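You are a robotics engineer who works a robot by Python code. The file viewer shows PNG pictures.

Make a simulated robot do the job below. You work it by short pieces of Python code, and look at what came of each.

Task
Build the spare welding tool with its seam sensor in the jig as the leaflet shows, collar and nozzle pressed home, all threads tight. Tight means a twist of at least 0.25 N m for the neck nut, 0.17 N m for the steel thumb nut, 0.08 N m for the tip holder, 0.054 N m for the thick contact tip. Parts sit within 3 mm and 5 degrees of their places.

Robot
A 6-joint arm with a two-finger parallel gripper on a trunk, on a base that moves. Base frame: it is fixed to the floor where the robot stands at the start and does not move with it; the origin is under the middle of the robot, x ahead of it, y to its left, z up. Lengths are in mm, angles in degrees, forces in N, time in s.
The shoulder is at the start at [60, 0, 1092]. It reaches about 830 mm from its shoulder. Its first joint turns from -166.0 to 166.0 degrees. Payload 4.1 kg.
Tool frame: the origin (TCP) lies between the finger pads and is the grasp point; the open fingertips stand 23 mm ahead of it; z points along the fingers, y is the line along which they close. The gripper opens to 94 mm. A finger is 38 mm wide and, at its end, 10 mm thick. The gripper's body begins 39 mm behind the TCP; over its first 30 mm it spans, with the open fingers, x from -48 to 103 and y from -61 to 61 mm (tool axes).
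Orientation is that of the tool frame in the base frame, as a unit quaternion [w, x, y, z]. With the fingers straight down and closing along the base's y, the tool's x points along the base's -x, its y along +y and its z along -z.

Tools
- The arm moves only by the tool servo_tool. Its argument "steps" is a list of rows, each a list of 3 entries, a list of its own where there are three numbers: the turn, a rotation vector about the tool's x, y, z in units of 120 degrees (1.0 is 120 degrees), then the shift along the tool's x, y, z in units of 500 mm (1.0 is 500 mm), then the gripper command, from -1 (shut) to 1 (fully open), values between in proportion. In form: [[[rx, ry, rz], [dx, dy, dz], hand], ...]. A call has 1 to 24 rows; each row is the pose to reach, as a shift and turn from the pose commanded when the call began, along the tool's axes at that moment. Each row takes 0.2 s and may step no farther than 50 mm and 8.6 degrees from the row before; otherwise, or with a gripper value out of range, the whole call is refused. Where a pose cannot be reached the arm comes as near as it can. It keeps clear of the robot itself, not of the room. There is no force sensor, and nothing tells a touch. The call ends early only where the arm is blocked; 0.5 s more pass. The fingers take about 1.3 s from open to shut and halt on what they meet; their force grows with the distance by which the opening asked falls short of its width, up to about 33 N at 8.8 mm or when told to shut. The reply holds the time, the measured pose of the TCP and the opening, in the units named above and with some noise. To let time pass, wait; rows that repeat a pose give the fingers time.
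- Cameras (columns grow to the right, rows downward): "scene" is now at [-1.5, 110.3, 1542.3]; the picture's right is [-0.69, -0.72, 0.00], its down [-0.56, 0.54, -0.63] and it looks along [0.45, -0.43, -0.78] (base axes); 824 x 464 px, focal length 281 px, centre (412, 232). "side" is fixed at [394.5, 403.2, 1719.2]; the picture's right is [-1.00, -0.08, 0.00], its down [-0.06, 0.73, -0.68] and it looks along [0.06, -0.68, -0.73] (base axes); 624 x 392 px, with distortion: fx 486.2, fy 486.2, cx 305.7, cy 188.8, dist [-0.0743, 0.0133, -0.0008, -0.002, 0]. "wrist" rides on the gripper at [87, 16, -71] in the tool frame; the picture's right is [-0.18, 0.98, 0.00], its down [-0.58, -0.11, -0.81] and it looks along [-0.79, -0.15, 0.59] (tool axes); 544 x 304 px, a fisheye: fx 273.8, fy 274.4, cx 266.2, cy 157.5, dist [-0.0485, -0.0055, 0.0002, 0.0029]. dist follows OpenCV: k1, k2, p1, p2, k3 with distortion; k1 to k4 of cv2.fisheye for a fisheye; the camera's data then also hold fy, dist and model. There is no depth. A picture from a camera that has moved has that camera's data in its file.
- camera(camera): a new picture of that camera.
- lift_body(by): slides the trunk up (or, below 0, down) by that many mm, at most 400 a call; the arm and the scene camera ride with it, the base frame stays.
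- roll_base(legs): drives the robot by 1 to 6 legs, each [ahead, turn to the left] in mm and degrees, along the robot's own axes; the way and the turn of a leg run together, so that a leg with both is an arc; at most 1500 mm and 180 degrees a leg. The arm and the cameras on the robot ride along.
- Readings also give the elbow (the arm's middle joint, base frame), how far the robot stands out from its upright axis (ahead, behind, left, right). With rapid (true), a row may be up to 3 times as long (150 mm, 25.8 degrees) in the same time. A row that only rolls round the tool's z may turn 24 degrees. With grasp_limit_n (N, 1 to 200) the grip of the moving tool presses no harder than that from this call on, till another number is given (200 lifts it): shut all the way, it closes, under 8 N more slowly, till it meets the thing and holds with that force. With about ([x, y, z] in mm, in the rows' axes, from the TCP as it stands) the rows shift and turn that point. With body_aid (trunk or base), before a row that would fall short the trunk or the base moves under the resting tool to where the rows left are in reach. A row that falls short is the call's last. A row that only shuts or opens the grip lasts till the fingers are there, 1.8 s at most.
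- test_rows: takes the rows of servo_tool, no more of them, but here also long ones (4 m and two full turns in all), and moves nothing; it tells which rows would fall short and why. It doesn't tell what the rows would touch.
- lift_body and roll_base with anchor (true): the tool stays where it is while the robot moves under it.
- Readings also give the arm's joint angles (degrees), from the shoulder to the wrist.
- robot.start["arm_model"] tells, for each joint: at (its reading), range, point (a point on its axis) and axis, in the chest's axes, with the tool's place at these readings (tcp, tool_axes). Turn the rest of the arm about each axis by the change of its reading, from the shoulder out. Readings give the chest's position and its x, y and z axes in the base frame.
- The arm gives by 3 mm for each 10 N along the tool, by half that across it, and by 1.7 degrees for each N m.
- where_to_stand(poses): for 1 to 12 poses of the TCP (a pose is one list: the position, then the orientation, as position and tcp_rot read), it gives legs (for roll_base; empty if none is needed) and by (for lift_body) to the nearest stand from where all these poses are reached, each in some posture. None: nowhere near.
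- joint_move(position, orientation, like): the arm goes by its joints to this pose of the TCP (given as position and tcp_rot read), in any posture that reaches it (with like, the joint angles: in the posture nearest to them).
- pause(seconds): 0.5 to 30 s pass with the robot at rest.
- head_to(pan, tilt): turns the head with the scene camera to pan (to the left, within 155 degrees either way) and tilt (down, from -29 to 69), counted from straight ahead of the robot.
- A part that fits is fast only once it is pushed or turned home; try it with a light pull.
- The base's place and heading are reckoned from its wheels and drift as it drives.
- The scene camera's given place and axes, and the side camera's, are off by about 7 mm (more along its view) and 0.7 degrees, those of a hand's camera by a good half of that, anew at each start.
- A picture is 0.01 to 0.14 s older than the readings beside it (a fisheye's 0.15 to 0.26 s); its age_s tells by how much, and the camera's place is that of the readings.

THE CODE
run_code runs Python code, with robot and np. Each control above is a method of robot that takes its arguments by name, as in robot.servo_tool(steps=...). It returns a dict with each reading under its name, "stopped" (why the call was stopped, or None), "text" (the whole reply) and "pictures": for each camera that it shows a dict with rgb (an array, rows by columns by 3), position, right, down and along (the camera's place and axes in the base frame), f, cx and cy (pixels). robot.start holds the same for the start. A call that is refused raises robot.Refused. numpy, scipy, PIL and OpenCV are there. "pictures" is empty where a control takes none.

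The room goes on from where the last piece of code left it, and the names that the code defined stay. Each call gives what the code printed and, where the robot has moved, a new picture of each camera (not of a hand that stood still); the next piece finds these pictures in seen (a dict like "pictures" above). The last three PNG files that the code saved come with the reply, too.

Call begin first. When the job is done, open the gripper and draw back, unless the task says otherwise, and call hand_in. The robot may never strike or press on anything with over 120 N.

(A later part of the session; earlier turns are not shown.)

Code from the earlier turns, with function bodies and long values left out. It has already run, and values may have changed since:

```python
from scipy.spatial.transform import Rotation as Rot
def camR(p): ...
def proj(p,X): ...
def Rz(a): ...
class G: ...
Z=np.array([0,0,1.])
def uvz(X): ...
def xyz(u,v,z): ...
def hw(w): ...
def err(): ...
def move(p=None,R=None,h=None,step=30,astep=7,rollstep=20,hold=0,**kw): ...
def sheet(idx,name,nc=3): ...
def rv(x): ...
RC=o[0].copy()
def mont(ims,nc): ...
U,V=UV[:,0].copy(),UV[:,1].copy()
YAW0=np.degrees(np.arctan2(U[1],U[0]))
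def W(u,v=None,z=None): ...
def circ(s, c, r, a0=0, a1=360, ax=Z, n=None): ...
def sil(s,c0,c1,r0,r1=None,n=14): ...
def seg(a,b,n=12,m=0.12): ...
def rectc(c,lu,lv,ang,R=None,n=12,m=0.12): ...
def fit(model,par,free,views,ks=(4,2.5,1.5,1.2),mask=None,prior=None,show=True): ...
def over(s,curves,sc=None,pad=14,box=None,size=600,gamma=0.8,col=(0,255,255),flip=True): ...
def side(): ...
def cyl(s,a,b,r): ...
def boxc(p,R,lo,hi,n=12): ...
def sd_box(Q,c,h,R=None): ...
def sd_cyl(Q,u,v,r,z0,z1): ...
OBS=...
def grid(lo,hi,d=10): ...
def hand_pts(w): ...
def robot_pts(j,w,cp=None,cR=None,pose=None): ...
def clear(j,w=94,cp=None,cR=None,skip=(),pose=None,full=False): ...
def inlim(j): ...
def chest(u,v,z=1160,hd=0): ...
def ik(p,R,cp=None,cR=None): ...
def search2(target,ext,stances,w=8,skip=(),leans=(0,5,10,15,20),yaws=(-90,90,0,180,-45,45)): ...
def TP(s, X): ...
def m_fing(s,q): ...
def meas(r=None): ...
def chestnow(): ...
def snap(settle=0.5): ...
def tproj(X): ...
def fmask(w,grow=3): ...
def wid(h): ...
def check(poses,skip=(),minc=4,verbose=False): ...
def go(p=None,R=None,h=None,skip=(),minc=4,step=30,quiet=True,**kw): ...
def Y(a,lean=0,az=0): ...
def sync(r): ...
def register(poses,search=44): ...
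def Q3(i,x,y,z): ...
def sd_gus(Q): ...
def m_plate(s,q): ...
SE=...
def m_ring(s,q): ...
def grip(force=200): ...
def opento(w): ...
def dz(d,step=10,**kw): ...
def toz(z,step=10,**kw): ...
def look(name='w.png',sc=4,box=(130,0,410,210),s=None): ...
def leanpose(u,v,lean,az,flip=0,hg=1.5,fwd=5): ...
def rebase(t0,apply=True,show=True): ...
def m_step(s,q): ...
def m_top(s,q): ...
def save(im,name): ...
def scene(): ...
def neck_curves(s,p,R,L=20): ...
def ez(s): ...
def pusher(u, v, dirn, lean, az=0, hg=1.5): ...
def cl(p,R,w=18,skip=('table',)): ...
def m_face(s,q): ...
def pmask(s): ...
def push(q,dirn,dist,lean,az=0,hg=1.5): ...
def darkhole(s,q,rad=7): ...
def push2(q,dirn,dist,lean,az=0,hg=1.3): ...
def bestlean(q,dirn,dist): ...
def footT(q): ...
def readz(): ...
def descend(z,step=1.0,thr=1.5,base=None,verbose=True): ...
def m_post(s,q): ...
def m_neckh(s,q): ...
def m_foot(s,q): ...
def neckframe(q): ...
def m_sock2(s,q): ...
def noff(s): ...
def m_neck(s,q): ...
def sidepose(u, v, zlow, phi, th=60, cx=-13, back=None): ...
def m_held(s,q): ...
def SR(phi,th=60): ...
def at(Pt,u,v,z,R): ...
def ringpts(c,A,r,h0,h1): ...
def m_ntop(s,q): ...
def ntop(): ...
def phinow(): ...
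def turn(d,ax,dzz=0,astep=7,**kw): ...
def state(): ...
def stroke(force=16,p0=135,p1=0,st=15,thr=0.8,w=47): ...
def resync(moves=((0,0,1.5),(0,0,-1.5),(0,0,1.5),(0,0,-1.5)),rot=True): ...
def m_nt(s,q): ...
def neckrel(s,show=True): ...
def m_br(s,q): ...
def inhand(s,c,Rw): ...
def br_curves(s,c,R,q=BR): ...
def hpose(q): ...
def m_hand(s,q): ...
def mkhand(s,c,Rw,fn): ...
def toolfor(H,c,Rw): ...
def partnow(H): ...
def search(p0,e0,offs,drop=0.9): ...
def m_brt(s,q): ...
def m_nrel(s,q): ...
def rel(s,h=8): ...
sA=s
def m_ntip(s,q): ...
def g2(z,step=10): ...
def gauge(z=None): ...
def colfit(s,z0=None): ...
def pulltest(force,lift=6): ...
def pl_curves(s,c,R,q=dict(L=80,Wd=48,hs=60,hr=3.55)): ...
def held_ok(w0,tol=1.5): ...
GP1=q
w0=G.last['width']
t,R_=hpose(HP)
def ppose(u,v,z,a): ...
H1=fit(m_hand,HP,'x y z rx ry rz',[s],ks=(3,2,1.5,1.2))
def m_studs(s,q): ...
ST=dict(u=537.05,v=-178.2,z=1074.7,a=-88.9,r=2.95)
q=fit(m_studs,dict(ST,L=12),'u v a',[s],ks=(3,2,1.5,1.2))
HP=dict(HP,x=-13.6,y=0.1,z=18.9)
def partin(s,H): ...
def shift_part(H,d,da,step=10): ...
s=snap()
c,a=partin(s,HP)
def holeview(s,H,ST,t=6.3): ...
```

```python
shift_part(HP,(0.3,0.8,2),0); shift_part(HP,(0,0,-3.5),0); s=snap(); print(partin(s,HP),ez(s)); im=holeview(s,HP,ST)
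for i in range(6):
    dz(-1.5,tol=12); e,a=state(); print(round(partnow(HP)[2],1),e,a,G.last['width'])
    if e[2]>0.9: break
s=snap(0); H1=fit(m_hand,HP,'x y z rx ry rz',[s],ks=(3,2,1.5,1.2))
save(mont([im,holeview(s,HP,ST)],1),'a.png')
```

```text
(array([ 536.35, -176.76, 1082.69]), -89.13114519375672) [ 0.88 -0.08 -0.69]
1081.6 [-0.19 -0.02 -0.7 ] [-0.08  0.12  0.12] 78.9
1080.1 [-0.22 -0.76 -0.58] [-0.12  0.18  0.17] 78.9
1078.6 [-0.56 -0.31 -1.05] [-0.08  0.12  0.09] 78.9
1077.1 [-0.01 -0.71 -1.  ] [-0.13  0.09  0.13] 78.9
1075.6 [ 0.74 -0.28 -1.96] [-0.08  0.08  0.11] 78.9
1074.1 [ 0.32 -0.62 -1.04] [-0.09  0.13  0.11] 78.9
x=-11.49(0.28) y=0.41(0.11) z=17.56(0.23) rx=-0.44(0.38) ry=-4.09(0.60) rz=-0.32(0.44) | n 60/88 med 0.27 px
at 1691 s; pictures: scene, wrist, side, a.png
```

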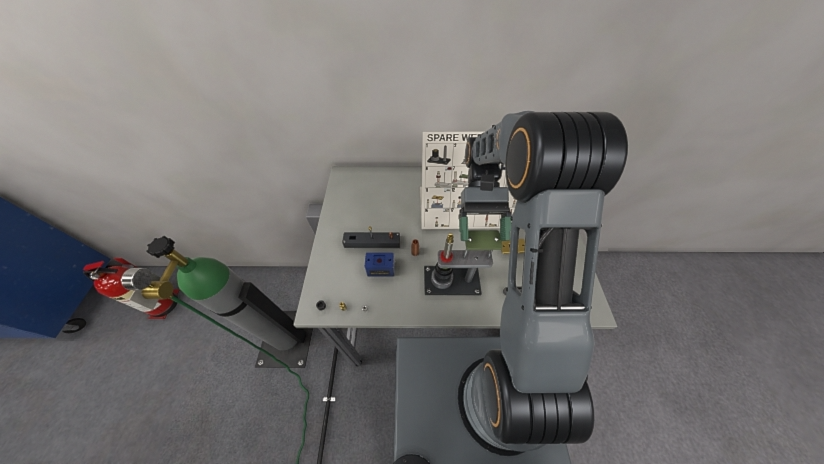

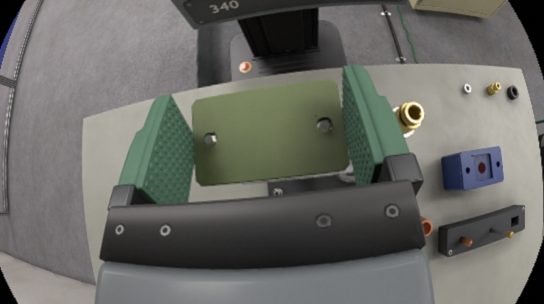

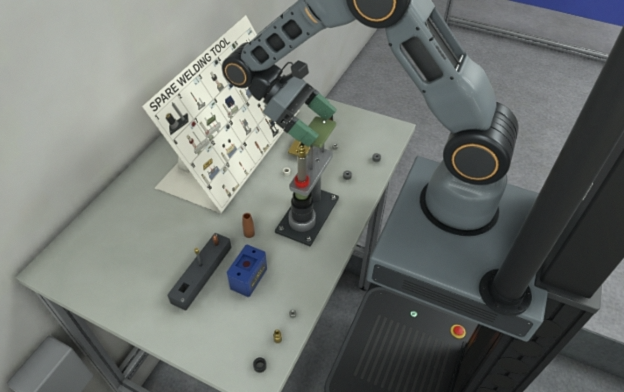

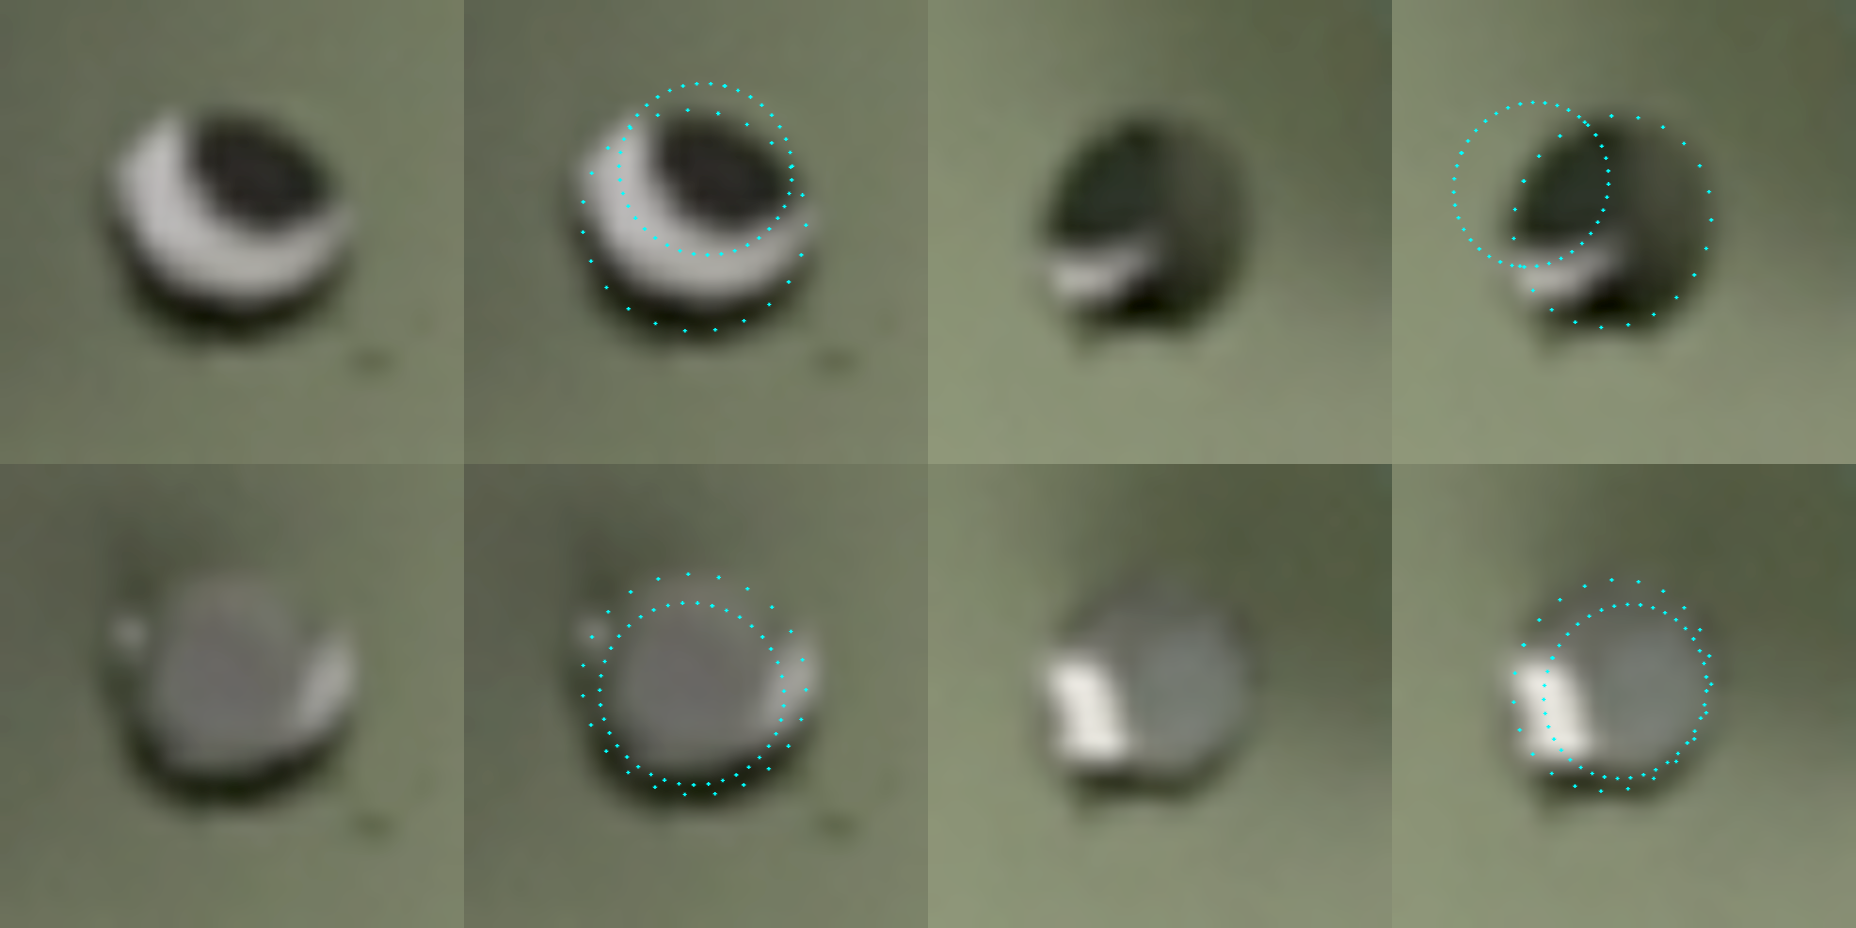

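```python
def pl_out(s,c,R): return rectc(c,80,48,0,R=R,m=0.12,n=20)
HO=dict(HP,fn=pl_out); fit(m_hand,HO,'x y z ry',[s],ks=(3,2,1.5,1.2)); fit(m_hand,HO,'x y z ry',[a_] if False else [s],ks=(1.5,1.2))
for z in (1066,1052,1036,1020,1008,999):
    c=go(G.p+Z*(z-partnow(HP)[2]),minc=-30,step=4); s=snap(); print(z,ez(s),uvz(err()[1]),G.last['width'],cl(G.p,G.R,80,skip=('brj',))[:2]); fit(m_hand,HO,'x y z ry',[s],ks=(2,1.5,1.2))
    if ez(s)[2]>1.2: break
save(over(s,m_hand(s,HO),box=(170,30,380,200),size=1100),'a.png')
```

```text
x=-13.06(0.51) y=0.23(0.10) z=18.59(0.33) ry=-0.69(1.40) | n 46/80 med 0.18 px
x=-13.00(0.51) y=0.23(0.10) z=18.55(0.34) ry=-0.93(1.39) | n 44/80 med 0.18 px
1066 [ 0.4  -0.06 -1.27] [-0.09  0.08  0.21] 78.9 [(5.1, 'stud2', 'hand'), (9.0, 'stud1', 'hand')]
x=-13.00(0.52) y=0.22(0.11) z=18.58(0.34) ry=-0.95(1.41) | n 45/80 med 0.16 px
1052 [ 0.8  -0.54 -1.76] [-0.16  0.23  0.36] 78.9 [(5.1, 'stud2', 'hand'), (9.0, 'stud1', 'hand')]
x=-13.30(0.56) y=0.20(0.10) z=18.72(0.35) ry=0.14(1.62) | n 45/80 med 0.13 px
1036 [-0.35 -0.27 -0.13] [-0.1   0.08 -0.04] 78.9 [(5.1, 'stud2', 'hand'), (9.0, 'stud1', 'hand')]
x=-13.34(0.56) y=0.20(0.10) z=18.73(0.35) ry=0.28(1.62) | n 38/80 med 0.13 px
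1020 [-0.02 -0.79  0.76] [-0.27  0.21  0.16] 78.9 [(5.1, 'stud2', 'hand'), (9.0, 'stud1', 'hand')]
x=-13.39(2.48) y=0.30(0.57) z=18.61(1.59) ry=1.21(6.59) | n 37/80 med 0.17 px
1008 [-0.72 -1.02  0.38] [-0.09  0.08  0.21] 78.9 [(5.1, 'stud2', 'hand'), (9.0, 'colj', 'hand')]
x=-13.22(0.68) y=0.35(0.12) z=18.50(0.42) ry=0.82(1.98) | n 38/80 med 0.13 px
999 [ 0.44 -1.12 -0.3 ] [-0.06  0.14  0.04] 78.9 [(5.1, 'stud2', 'hand'), (8.9, 'colj', 'hand')]
x=-12.57(1.49) y=0.52(0.40) z=18.09(1.00) ry=-0.73(3.48) | n 38/80 med 0.14 px
at 1700 s; pictures: scene, wrist, side, a.png
```

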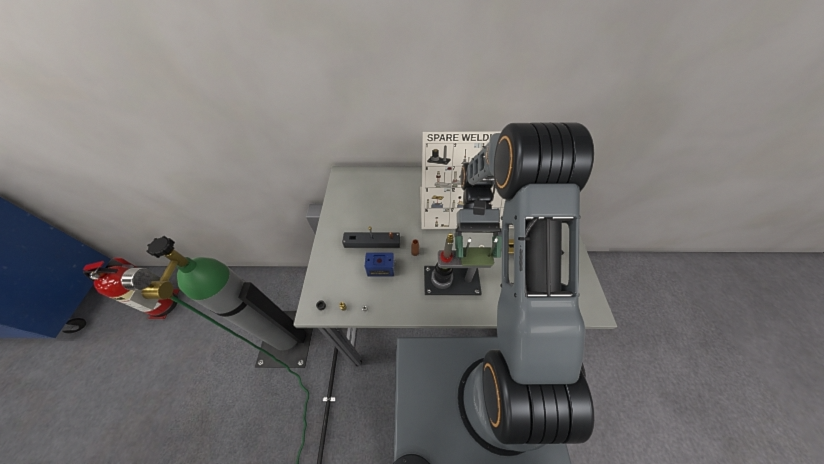

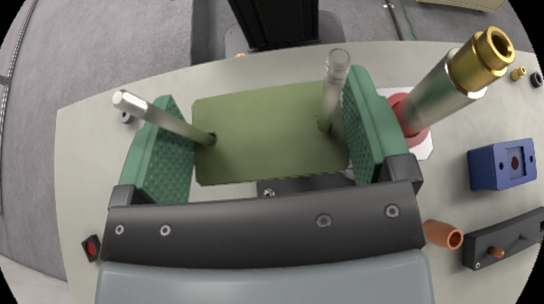

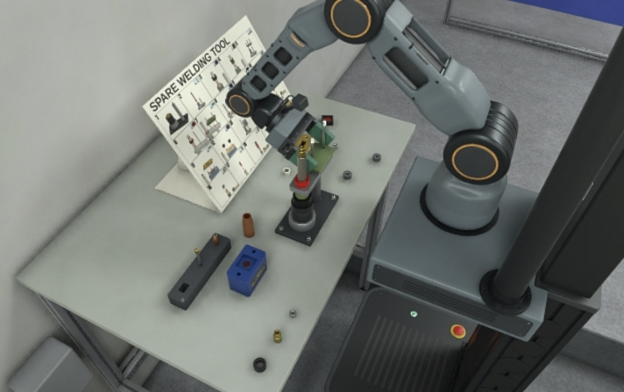

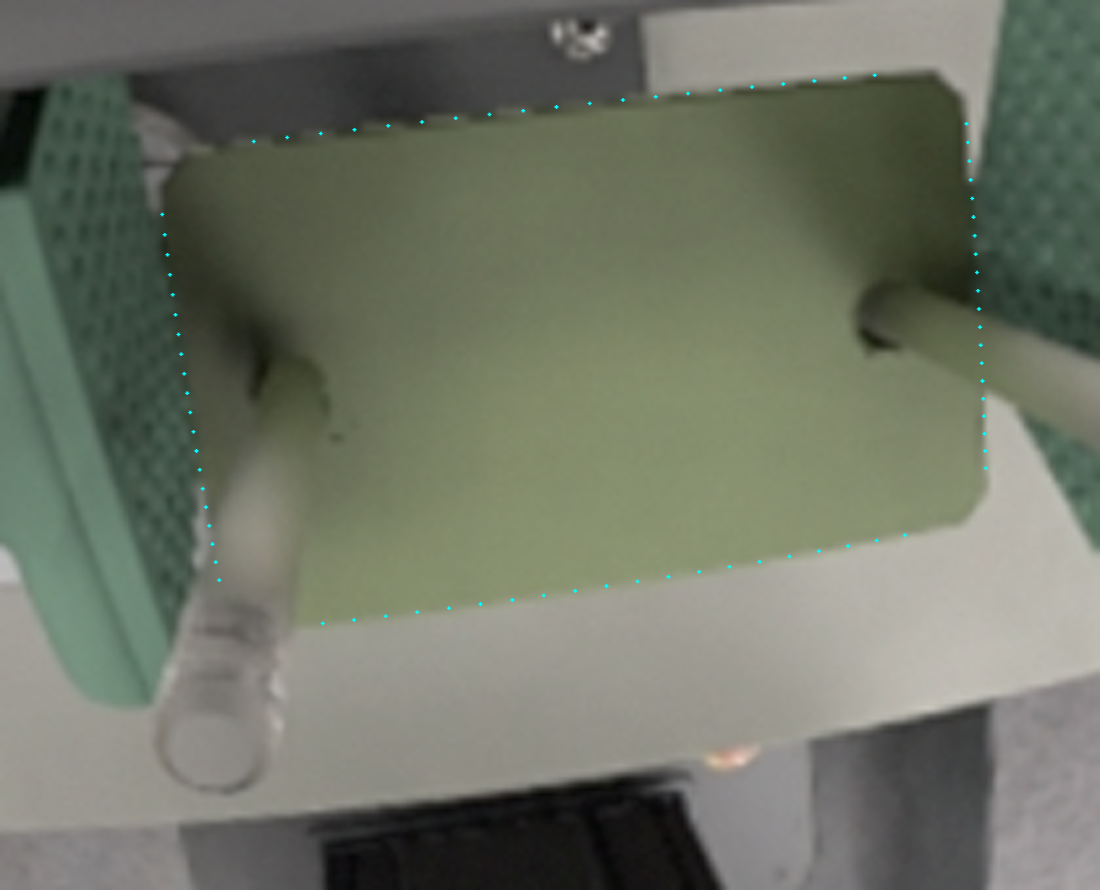

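```python
zc=descend(G.p[2]-10,1.0,1.6); print(partnow(HP))
toz(zc+0.3); opento(85); G.held=None
OBS['stack']=lambda Q: sd_box(Q,np.array((536.5,-177.8,990)),np.array((24.5,40.5,3.5)))
dz(4,2); print(go(G.p+U*55+Z*25,skip=('stack','brj'),step=8,minc=2))
s=snap(); q=fit(m_plate,dict(GP1,u=536.5,v=-177.8,z=993.3,a=-89,L=80,Wd=48),'u v z a',[s],ks=(3,2,1.5,1.2)); save(over(s,m_plate(s,q),size=900,pad=30),'a.png')
print(go(G.p+Z*90,step=15)); print(go(xyz(580,-100,1140),Y(10))); print(go(xyz(572,60,1100),Y(0),hw(94))); print(go(xyz(540,75,985),Y(0))); resync()
sA=snap(); SE1=fit(m_plate,dict(SE,u=572,v=75,a=90,z=907),'u v a',[sA],ks=(6,4,2.5,1.5,1.2)); save(over(sA,m_plate(sA,SE1),size=900,pad=40),'b.png')
```

```text
contact [(1018.2, -0.8), (1017.2, -0.7), (1016.2, -0.3), (1015.2, 0.7), (1014.2, 1.7)] lat [-0.67 -1.76] -> z 1015.7
[ 535.82 -176.6   993.  ]
(7.1, 'colj', 'hand', array([ 554.53, -176.65, 1024.14]))
u=535.12(0.17) v=-177.43(0.07) z=994.48(0.28) a=-89.20(0.19) | n 80/88 med 0.34 px
Traceback (most recent call last):
  File "code176", line 6, in <module>
    print(go(G.p+Z*90,step=15)); print(go(xyz(580,-100,1140),Y(10))); print(go(xyz(572,60,1100),Y(0),hw(94))); print(go(xyz(540,75,985),Y(0))); resync()
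          ~~^^^^^^^^^^^^^^^^^^
  File "code40", line 38, in go
    if c[0]<minc: raise RuntimeError('path check: %s'%(c,))
                  ^^^^^^^^^^^^^^^^^^^^^^^^^^^^^^^^^^^^^^^^^
RuntimeError: path check: (-99, 'limit', array([ 600.36, -176.65, 1112.47]), array([ -0.09,  41.55,   0.  ,  84.13,   0.61, 114.23,   0.43]))
at 1711 s; pictures: scene, wrist, side, a.png
```

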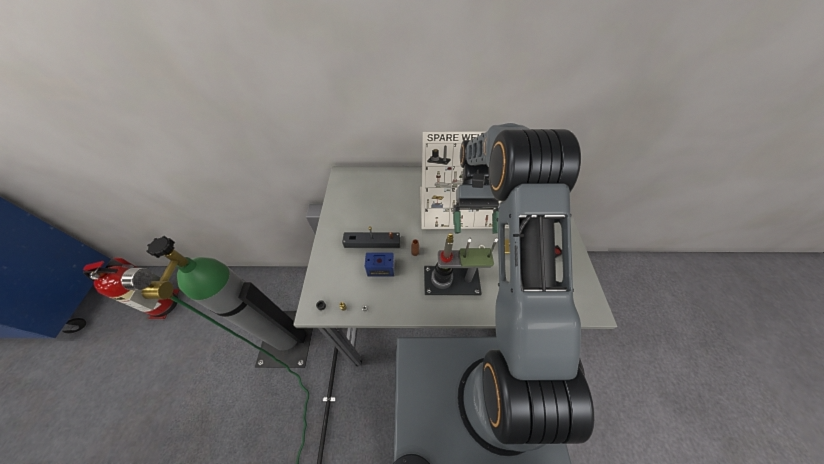

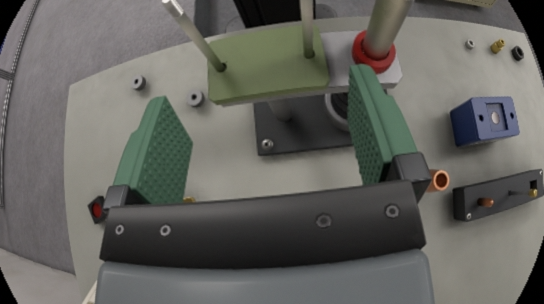

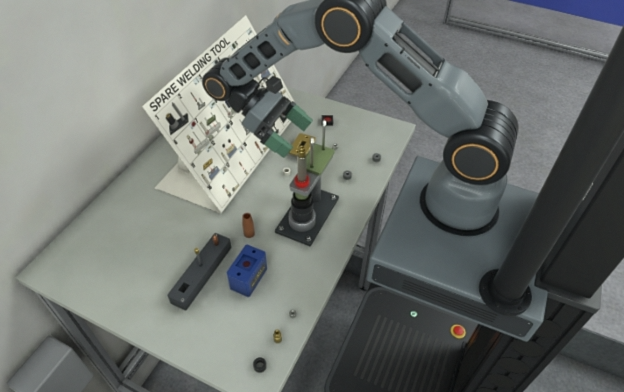

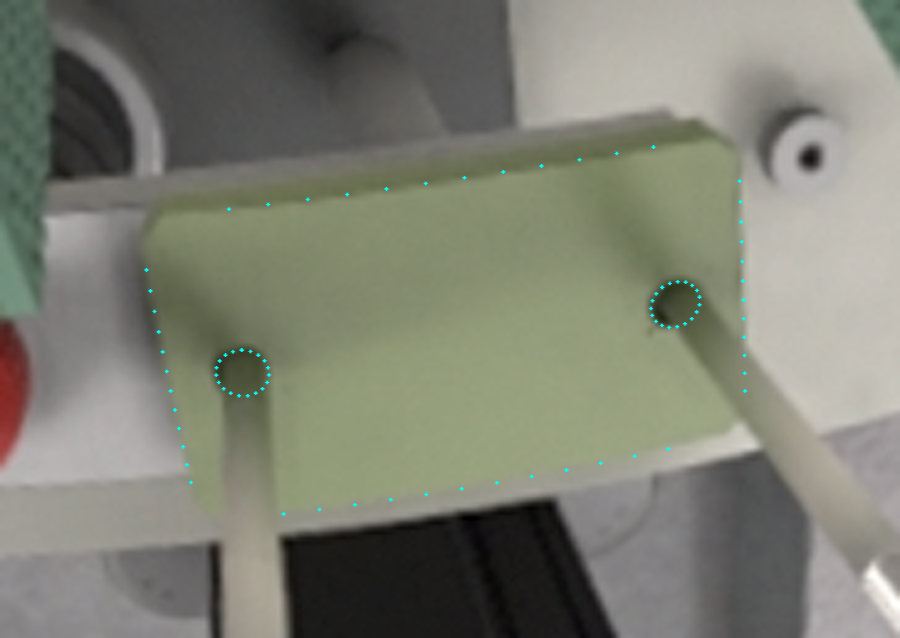

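```python
print(go(xyz(620,-177,1090),SR(0,35),step=15)); print(go(xyz(620,-150,1140),Y(0),hw(94))); print(go(xyz(590,60,1120),Y(0))); print(go(xyz(545,75,980),Y(0))); resync()
sA=snap(); SE1=fit(m_plate,dict(SE,u=572,v=75,a=90,z=907),'u v a',[sA],ks=(6,4,2.5,1.5,1.2)); save(over(sA,m_plate(sA,SE1),size=900,pad=40),'b.png')
sheet([7,8,9,10,11,18],'a.png')
```

```text
(34.9, 'neck', 'hand', array([ 604.29, -176.72, 1053.98]))
(50.6, 'neck', 'hand', array([ 620.  , -172.5 , 1098.33]))
(47.3, 'neck', 'hand', array([ 603.33,  -33.33, 1128.89]))
(49.5, 'sensor', 'hand', array([545.,  75., 980.]))
resync [-1.23 -1.03 -3.07] [-0.24  0.23  0.1 ] sd [0.56 0.54 0.56]
u=571.62(0.07) v=76.29(0.05) a=90.96(0.17) | n 124/136 med 0.27 px
at 1721 s; pictures: scene, wrist, side, b.png, a.png
```

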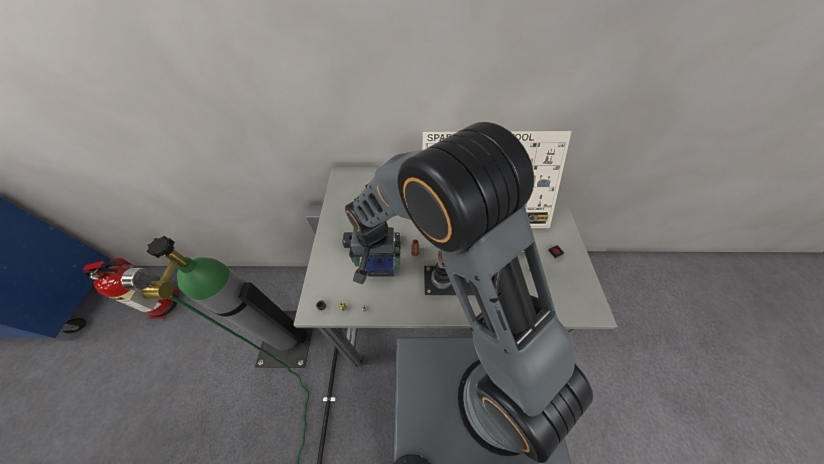

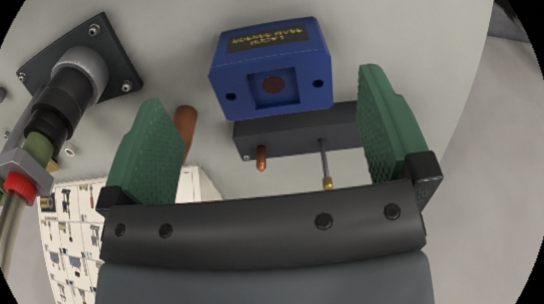

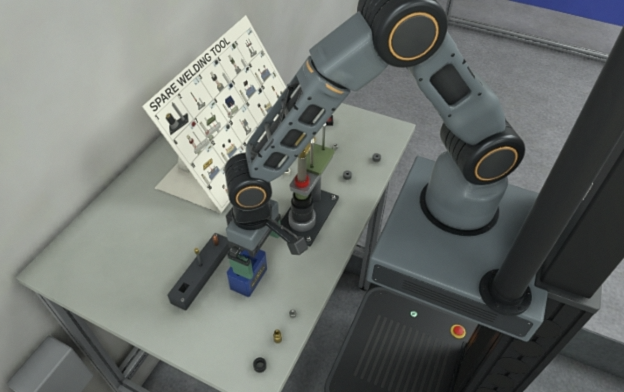

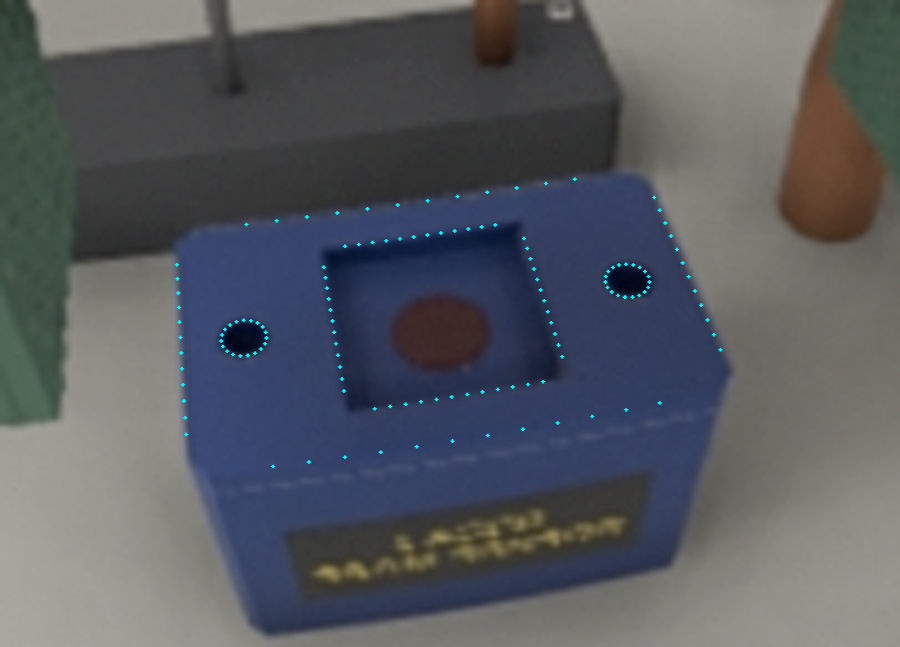

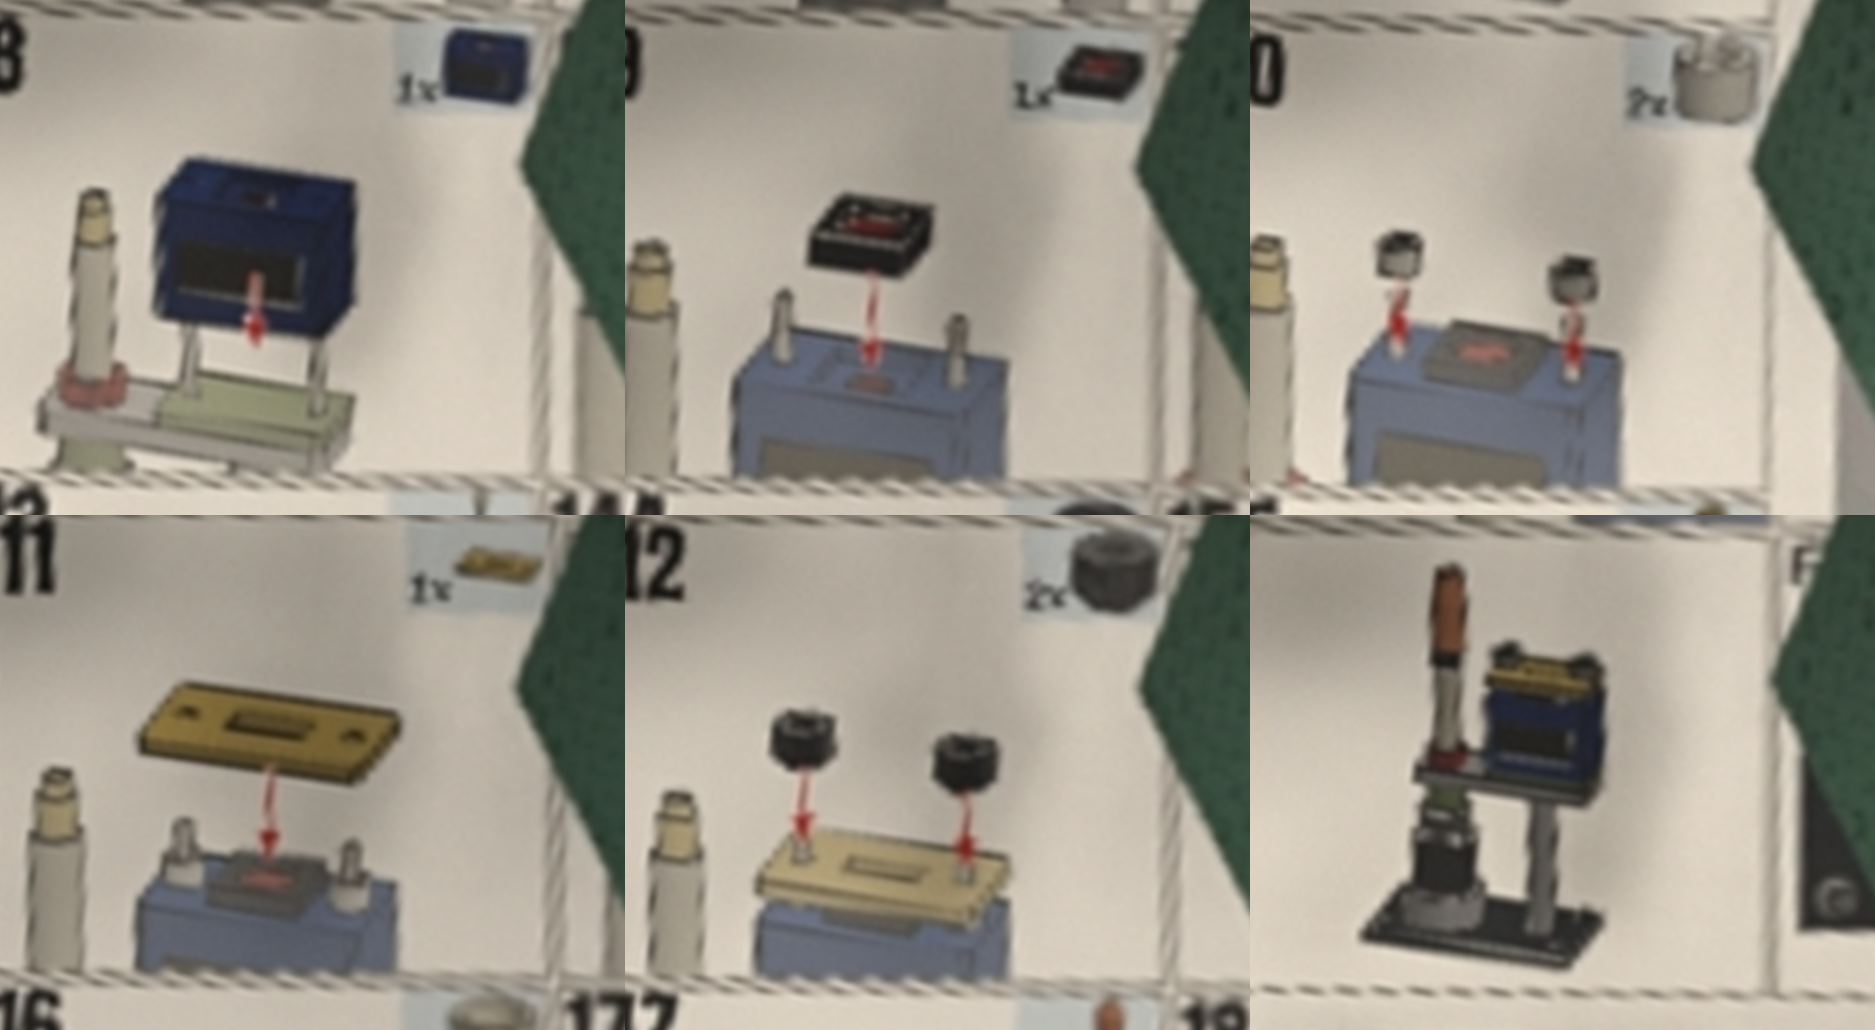

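```python
R=Y(SE1['a']-90); print(go(xyz(SE1['u'],SE1['v'],950),R)); sB=snap()
def se_curves(s,c,R,q=None):
    q=q or SEQ; P=lambda x,y,z=0:c+R@np.array([x,y,z]); sg=np.sign((s['position']-c)@R[:,1]); L,Wd,Hh=q['L']/2,q['Wd']/2,q['H']
    out=[circ(s,P(x*30,0),3.5,ax=R[:,2],n=20) for x in(-1,1)]+rectc(c,q['pl'],q['pl'],0,R=R)
    out+=[seg(P(-L,-sg*Wd),P(L,-sg*Wd),14)]+[seg(P(x*L,-Wd),P(x*L,Wd),10,0.2) for x in(-1,1)]+[seg(P(-L,sg*q['Wb']/2,-Hh),P(L,sg*q['Wb']/2,-Hh),16)]
    return out
SEQ=dict(L=79.5,Wd=48,Wb=48,H=56,pl=32.3)
def m_se(s,q): return se_curves(s,W(q['u'],q['v'],q['z']),Rz(YAW0+q['a']),q)
S2=fit(m_se,dict(SEQ,u=SE1['u'],v=SE1['v'],z=907,a=SE1['a']),'u v z a L Wd H pl',[sA,sB],ks=(3,2,1.5,1.2))
print(go(xyz(S2['u'],S2['v'],903),Y(S2['a']-90),skip=('sensor',),step=10)); s=snap(); q=fit(m_se,S2,'u v a',[s],ks=(3,2,1.5)); d=s['eR'].T@(W(q['u'],q['v'],q['z'])-TP(s,[0,0,0])); print(d)
save(mont([over(a,m_se(a,x),size=900,pad=20) for a,x in((sB,S2),(s,q))],2),'a.png')
```

```text
(19.7, 'sensor', 'hand', array([571.62,  76.29, 950.  ]))
u=571.03(0.17) v=75.84(0.04) z=908.03(0.21) a=90.91(0.08) L=79.64(0.18) Wd=48.64(0.24) H=57.18(0.24) pl=32.68(0.08) | n 267/276 med 0.19 px
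(29.0, 'table', 'hand', array([571.03,  75.84, 903.  ]))
u=570.29(0.06) v=76.11(0.06) a=90.67(0.16) | n 117/138 med 0.63 px
[ 1.13  0.96 -5.43]
at 1724 s; pictures: scene, wrist, side, a.png
```

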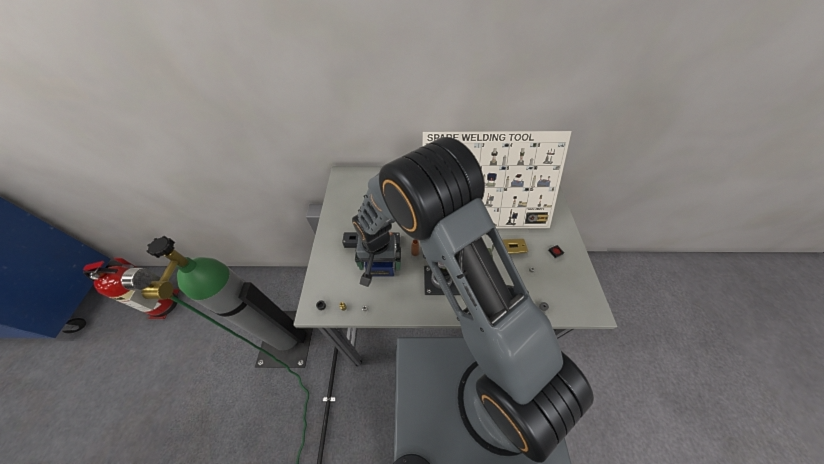

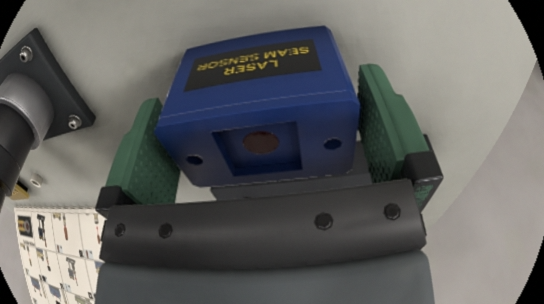

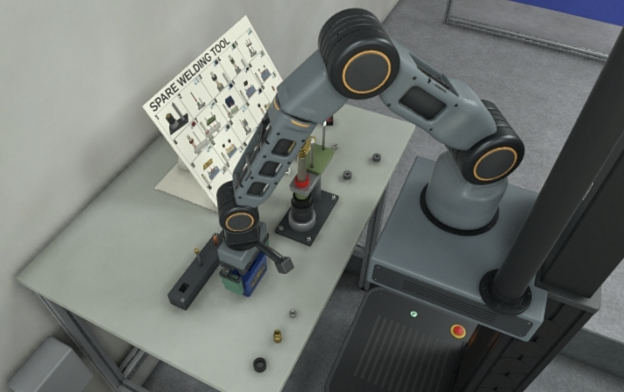

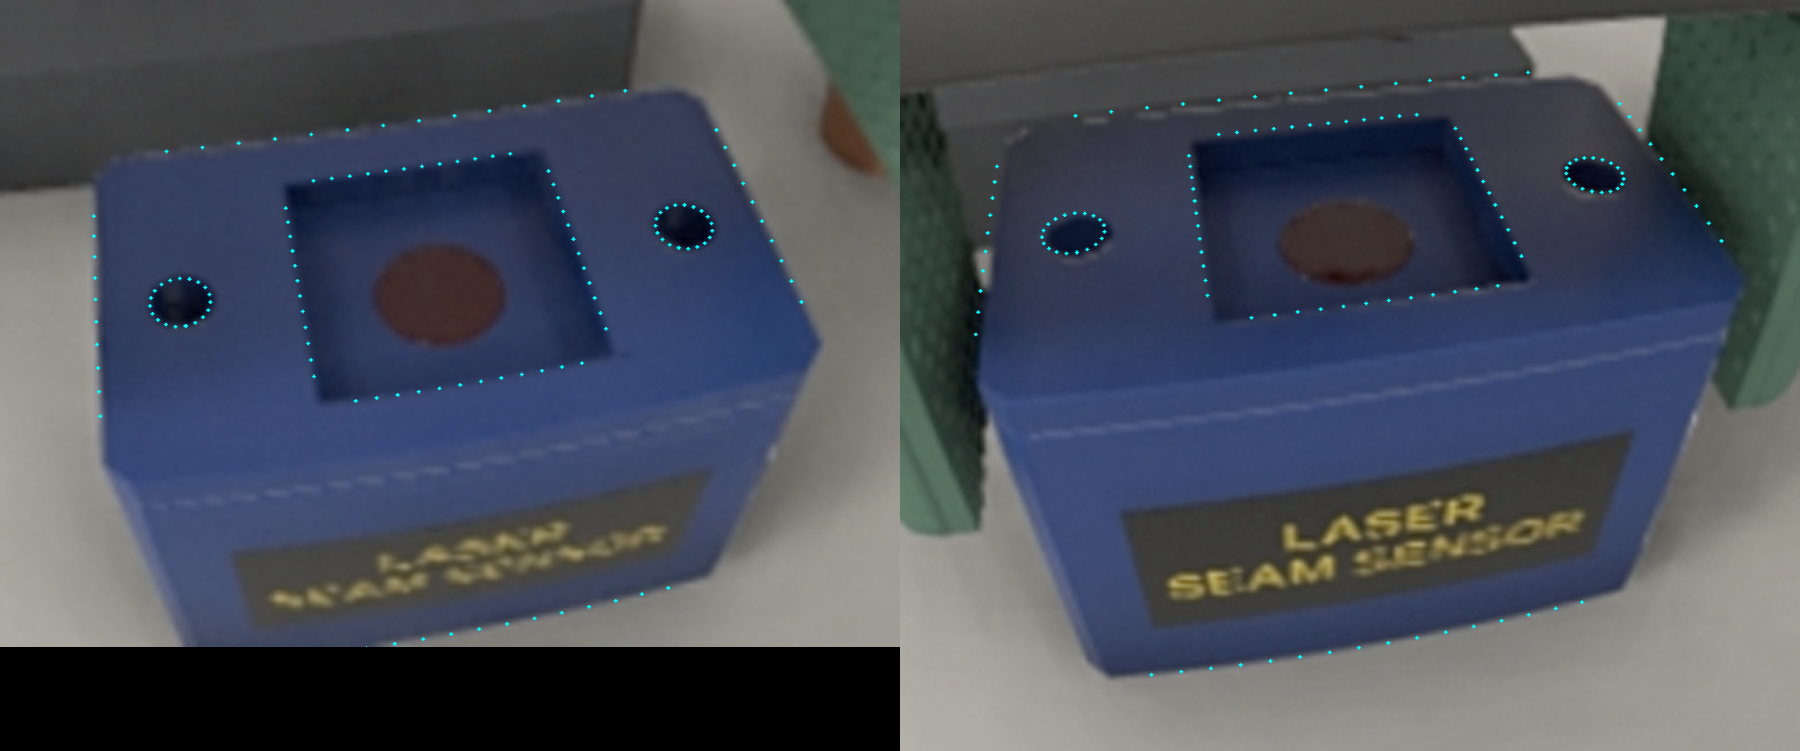

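```python
q=fit(m_se,dict(q,L=80,Wd=48,H=56,pl=32.4),'u v z a H pl',[s],ks=(4,3,2,1.5,1.2)); d=s['eR'].T@(W(q['u'],q['v'],q['z'])-TP(s,[0,0,0])); print(d)
move(G.p+G.R[:,1]*(d[1]-0.3),quiet=True); grip(200); w0=G.last['width']; s=snap(); q=fit(m_se,q,'u v z a H pl',[s],ks=(3,2,1.5,1.2))
SEQ=dict(L=80,Wd=48,Wb=48,H=q['H'],pl=q['pl']); HS=mkhand(s,W(q['u'],q['v'],q['z']),Rz(YAW0+q['a']),se_curves); print(hpose(HS)[0]); HS0=fit(m_hand,HS,'x y z rx ry rz',[s],ks=(2,1.5,1.2))
OBS.pop('sensor'); dz(20,6); s1=snap(); held_ok(w0); HS1=fit(m_hand,HS,'x y z rx ry rz',[s1],ks=(3,2,1.5,1.2)); print(ez(s1),uvz(err()[1]))
save(mont([over(s,m_hand(s,HS0),size=900,pad=20),over(s1,m_hand(s1,HS1),size=900,pad=20)],2),'a.png')
```

```text
u=571.30(0.20) v=75.64(0.05) z=906.95(0.14) a=90.92(0.10) H=57.71(0.27) pl=32.50(0.11) | n 118/138 med 0.20 px
[ 0.13  0.48 -4.35]
grip width 79.9 err [ 1.27 -0.8  -0.75]
u=571.50(0.23) v=75.49(0.06) z=906.83(0.17) a=91.10(0.10) H=57.79(0.30) pl=32.57(0.13) | n 102/138 med 0.19 px
[ 0.01  0.11 -4.22]
x=-0.19(0.12) y=0.15(0.05) z=-4.12(0.10) rx=0.63(0.24) ry=0.19(0.11) rz=0.49(0.21) | n 101/138 med 0.20 px
x=-0.67(0.13) y=0.12(0.05) z=-3.68(0.12) rx=0.97(0.25) ry=0.15(0.12) rz=0.92(0.29) | n 101/138 med 0.25 px
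[0.6  0.7  0.12] [-0.2  -0.15  0.14]
at 1729 s; pictures: scene, wrist, side, a.png
```

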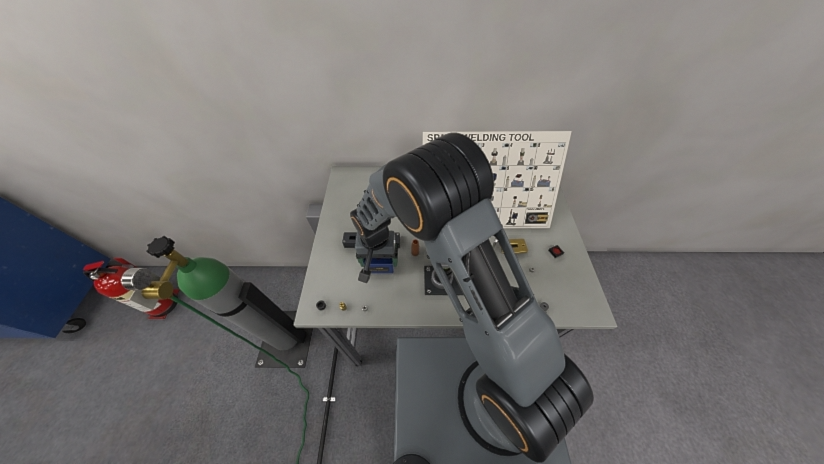

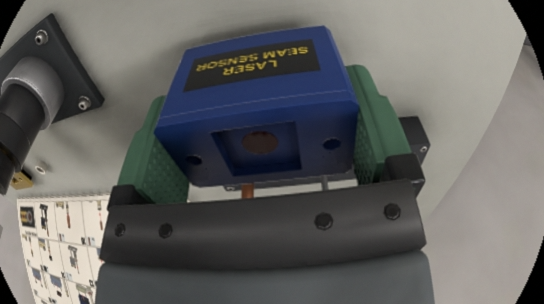

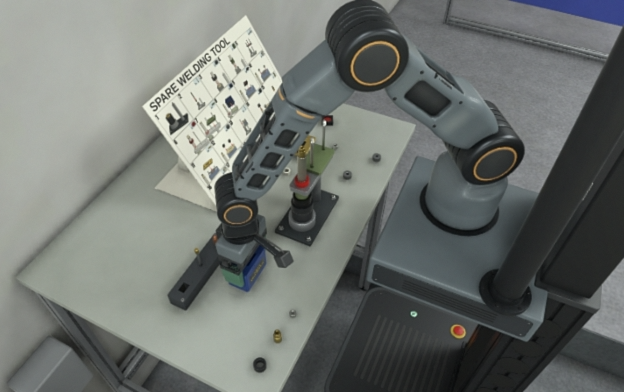

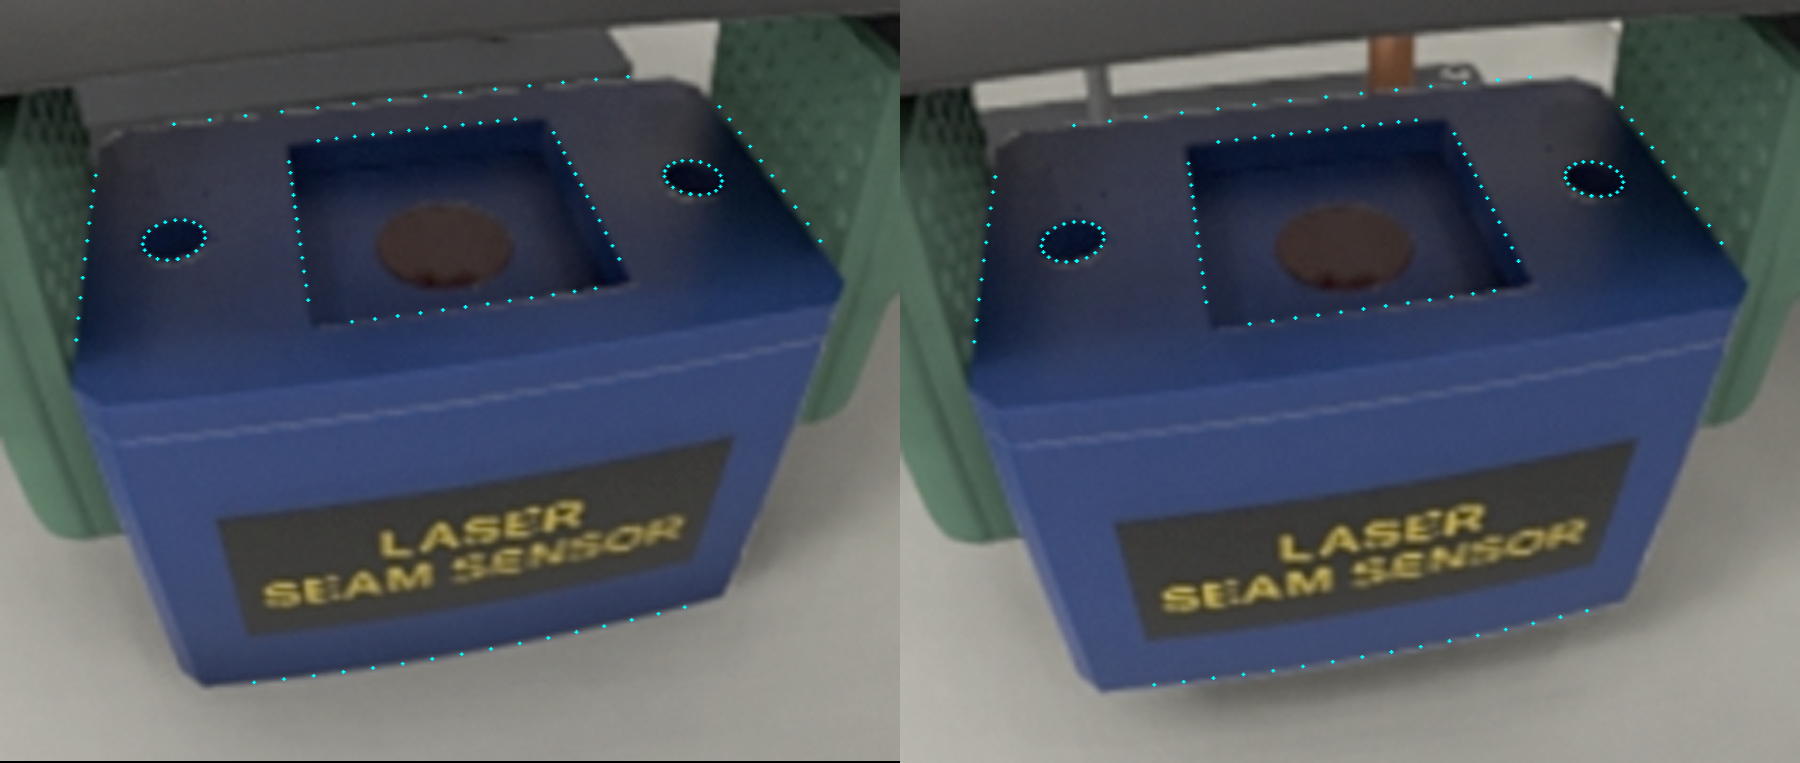

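```python
print(HS['R0']); Rn=np.array([[0,1,0],[1,0,0],[0,0,-1.]])*[np.sign(HS['R0'][1,0]),np.sign(HS['R0'][0,1]),1]; print(Rn,Rot.from_matrix(HS['R0']@Rn.T).as_rotvec(degrees=True))
dr=Rot.from_matrix(HS['R0']@Rn.T).as_rotvec(degrees=True); HS=dict(HS,R0=rv([0,dr[1],0])@Rn,x=0.0,y=0.15,z=-4.15)
t,R_=hpose(HS); G.held=np.array([t+R_@[x,y,z] for x in(-40,-20,0,20,40) for y in(-24,0,24) for z in(0,-30,-57)])
def spose(u,v,z,a=91.0): return toolfor(HS,xyz(u,v,z),Rz(YAW0+a))
print(go(*spose(572,60,1160),step=20)); print(go(*spose(537,-178,1160),step=20)); held_ok(w0); print(go(*spose(530,-262,1138),step=15)); resync()
sA=snap(); 
def m_ns(s,q):
    R=Rz(YAW0+q['a']); c=W(q['u'],q['v'],0); a=lambda z:c+Z*z; out=m_ntip(s,dict(u=q['u'],v=q['v'],z=q['z'],r=5.5,r2=7,h2=6.2,h3=19.8,r4=9))+sil(s,a(q['z']-75),a(q['z']-23),8.95,n=20)
    for x in q.get('xs',(q['x1'],q['x1']+60)):
        t=c+R[:,0]*x+Z*(q['z']-q['dz']); out+=[circ(s,t,2.9,95,265,n=10)]+sil(s,t-Z*60,t-Z*2,2.95,n=16)
    return out
NS=fit(m_ns,dict(u=536,v=-102.8,z=1085.5,a=-89,x1=45.8,dz=10.8),'u v z a x1 dz',[sA],ks=(4,2.5,1.5,1.2),prior=dict(z=0.7,x1=0.5,dz=1))
save(over(sA,m_ns(sA,NS),size=1200,pad=20),'a.png')
```

```text
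[[ 0.    1.   -0.  ]
 [ 1.   -0.   -0.01]
 [-0.01 -0.   -1.  ]]
[[ 0.  1.  0.]
 [ 1.  0.  0.]
 [ 0.  0. -1.]] [-0.31  0.08 -0.1 ]
(47.0, 'rack', 'held', array([571.07,  75.21, 934.64]))
(17.0, 'neck', 'held', array([ 553.68,  -64.82, 1155.85]))
(9.1, 'stud2', 'held', array([ 530.88, -251.65, 1136.6 ]))
resync [0.78 0.93 1.76] [-0.17 -0.08  0.04] sd [0.31 0.55 0.67]
u=536.07(0.21) v=-103.91(0.31) z=1086.18(0.30) a=-98.10(0.20) x1=51.56(0.36) dz=3.44(0.44) | n 184/218 med 0.27 px
at 1740 s; pictures: scene, wrist, side, a.png
```

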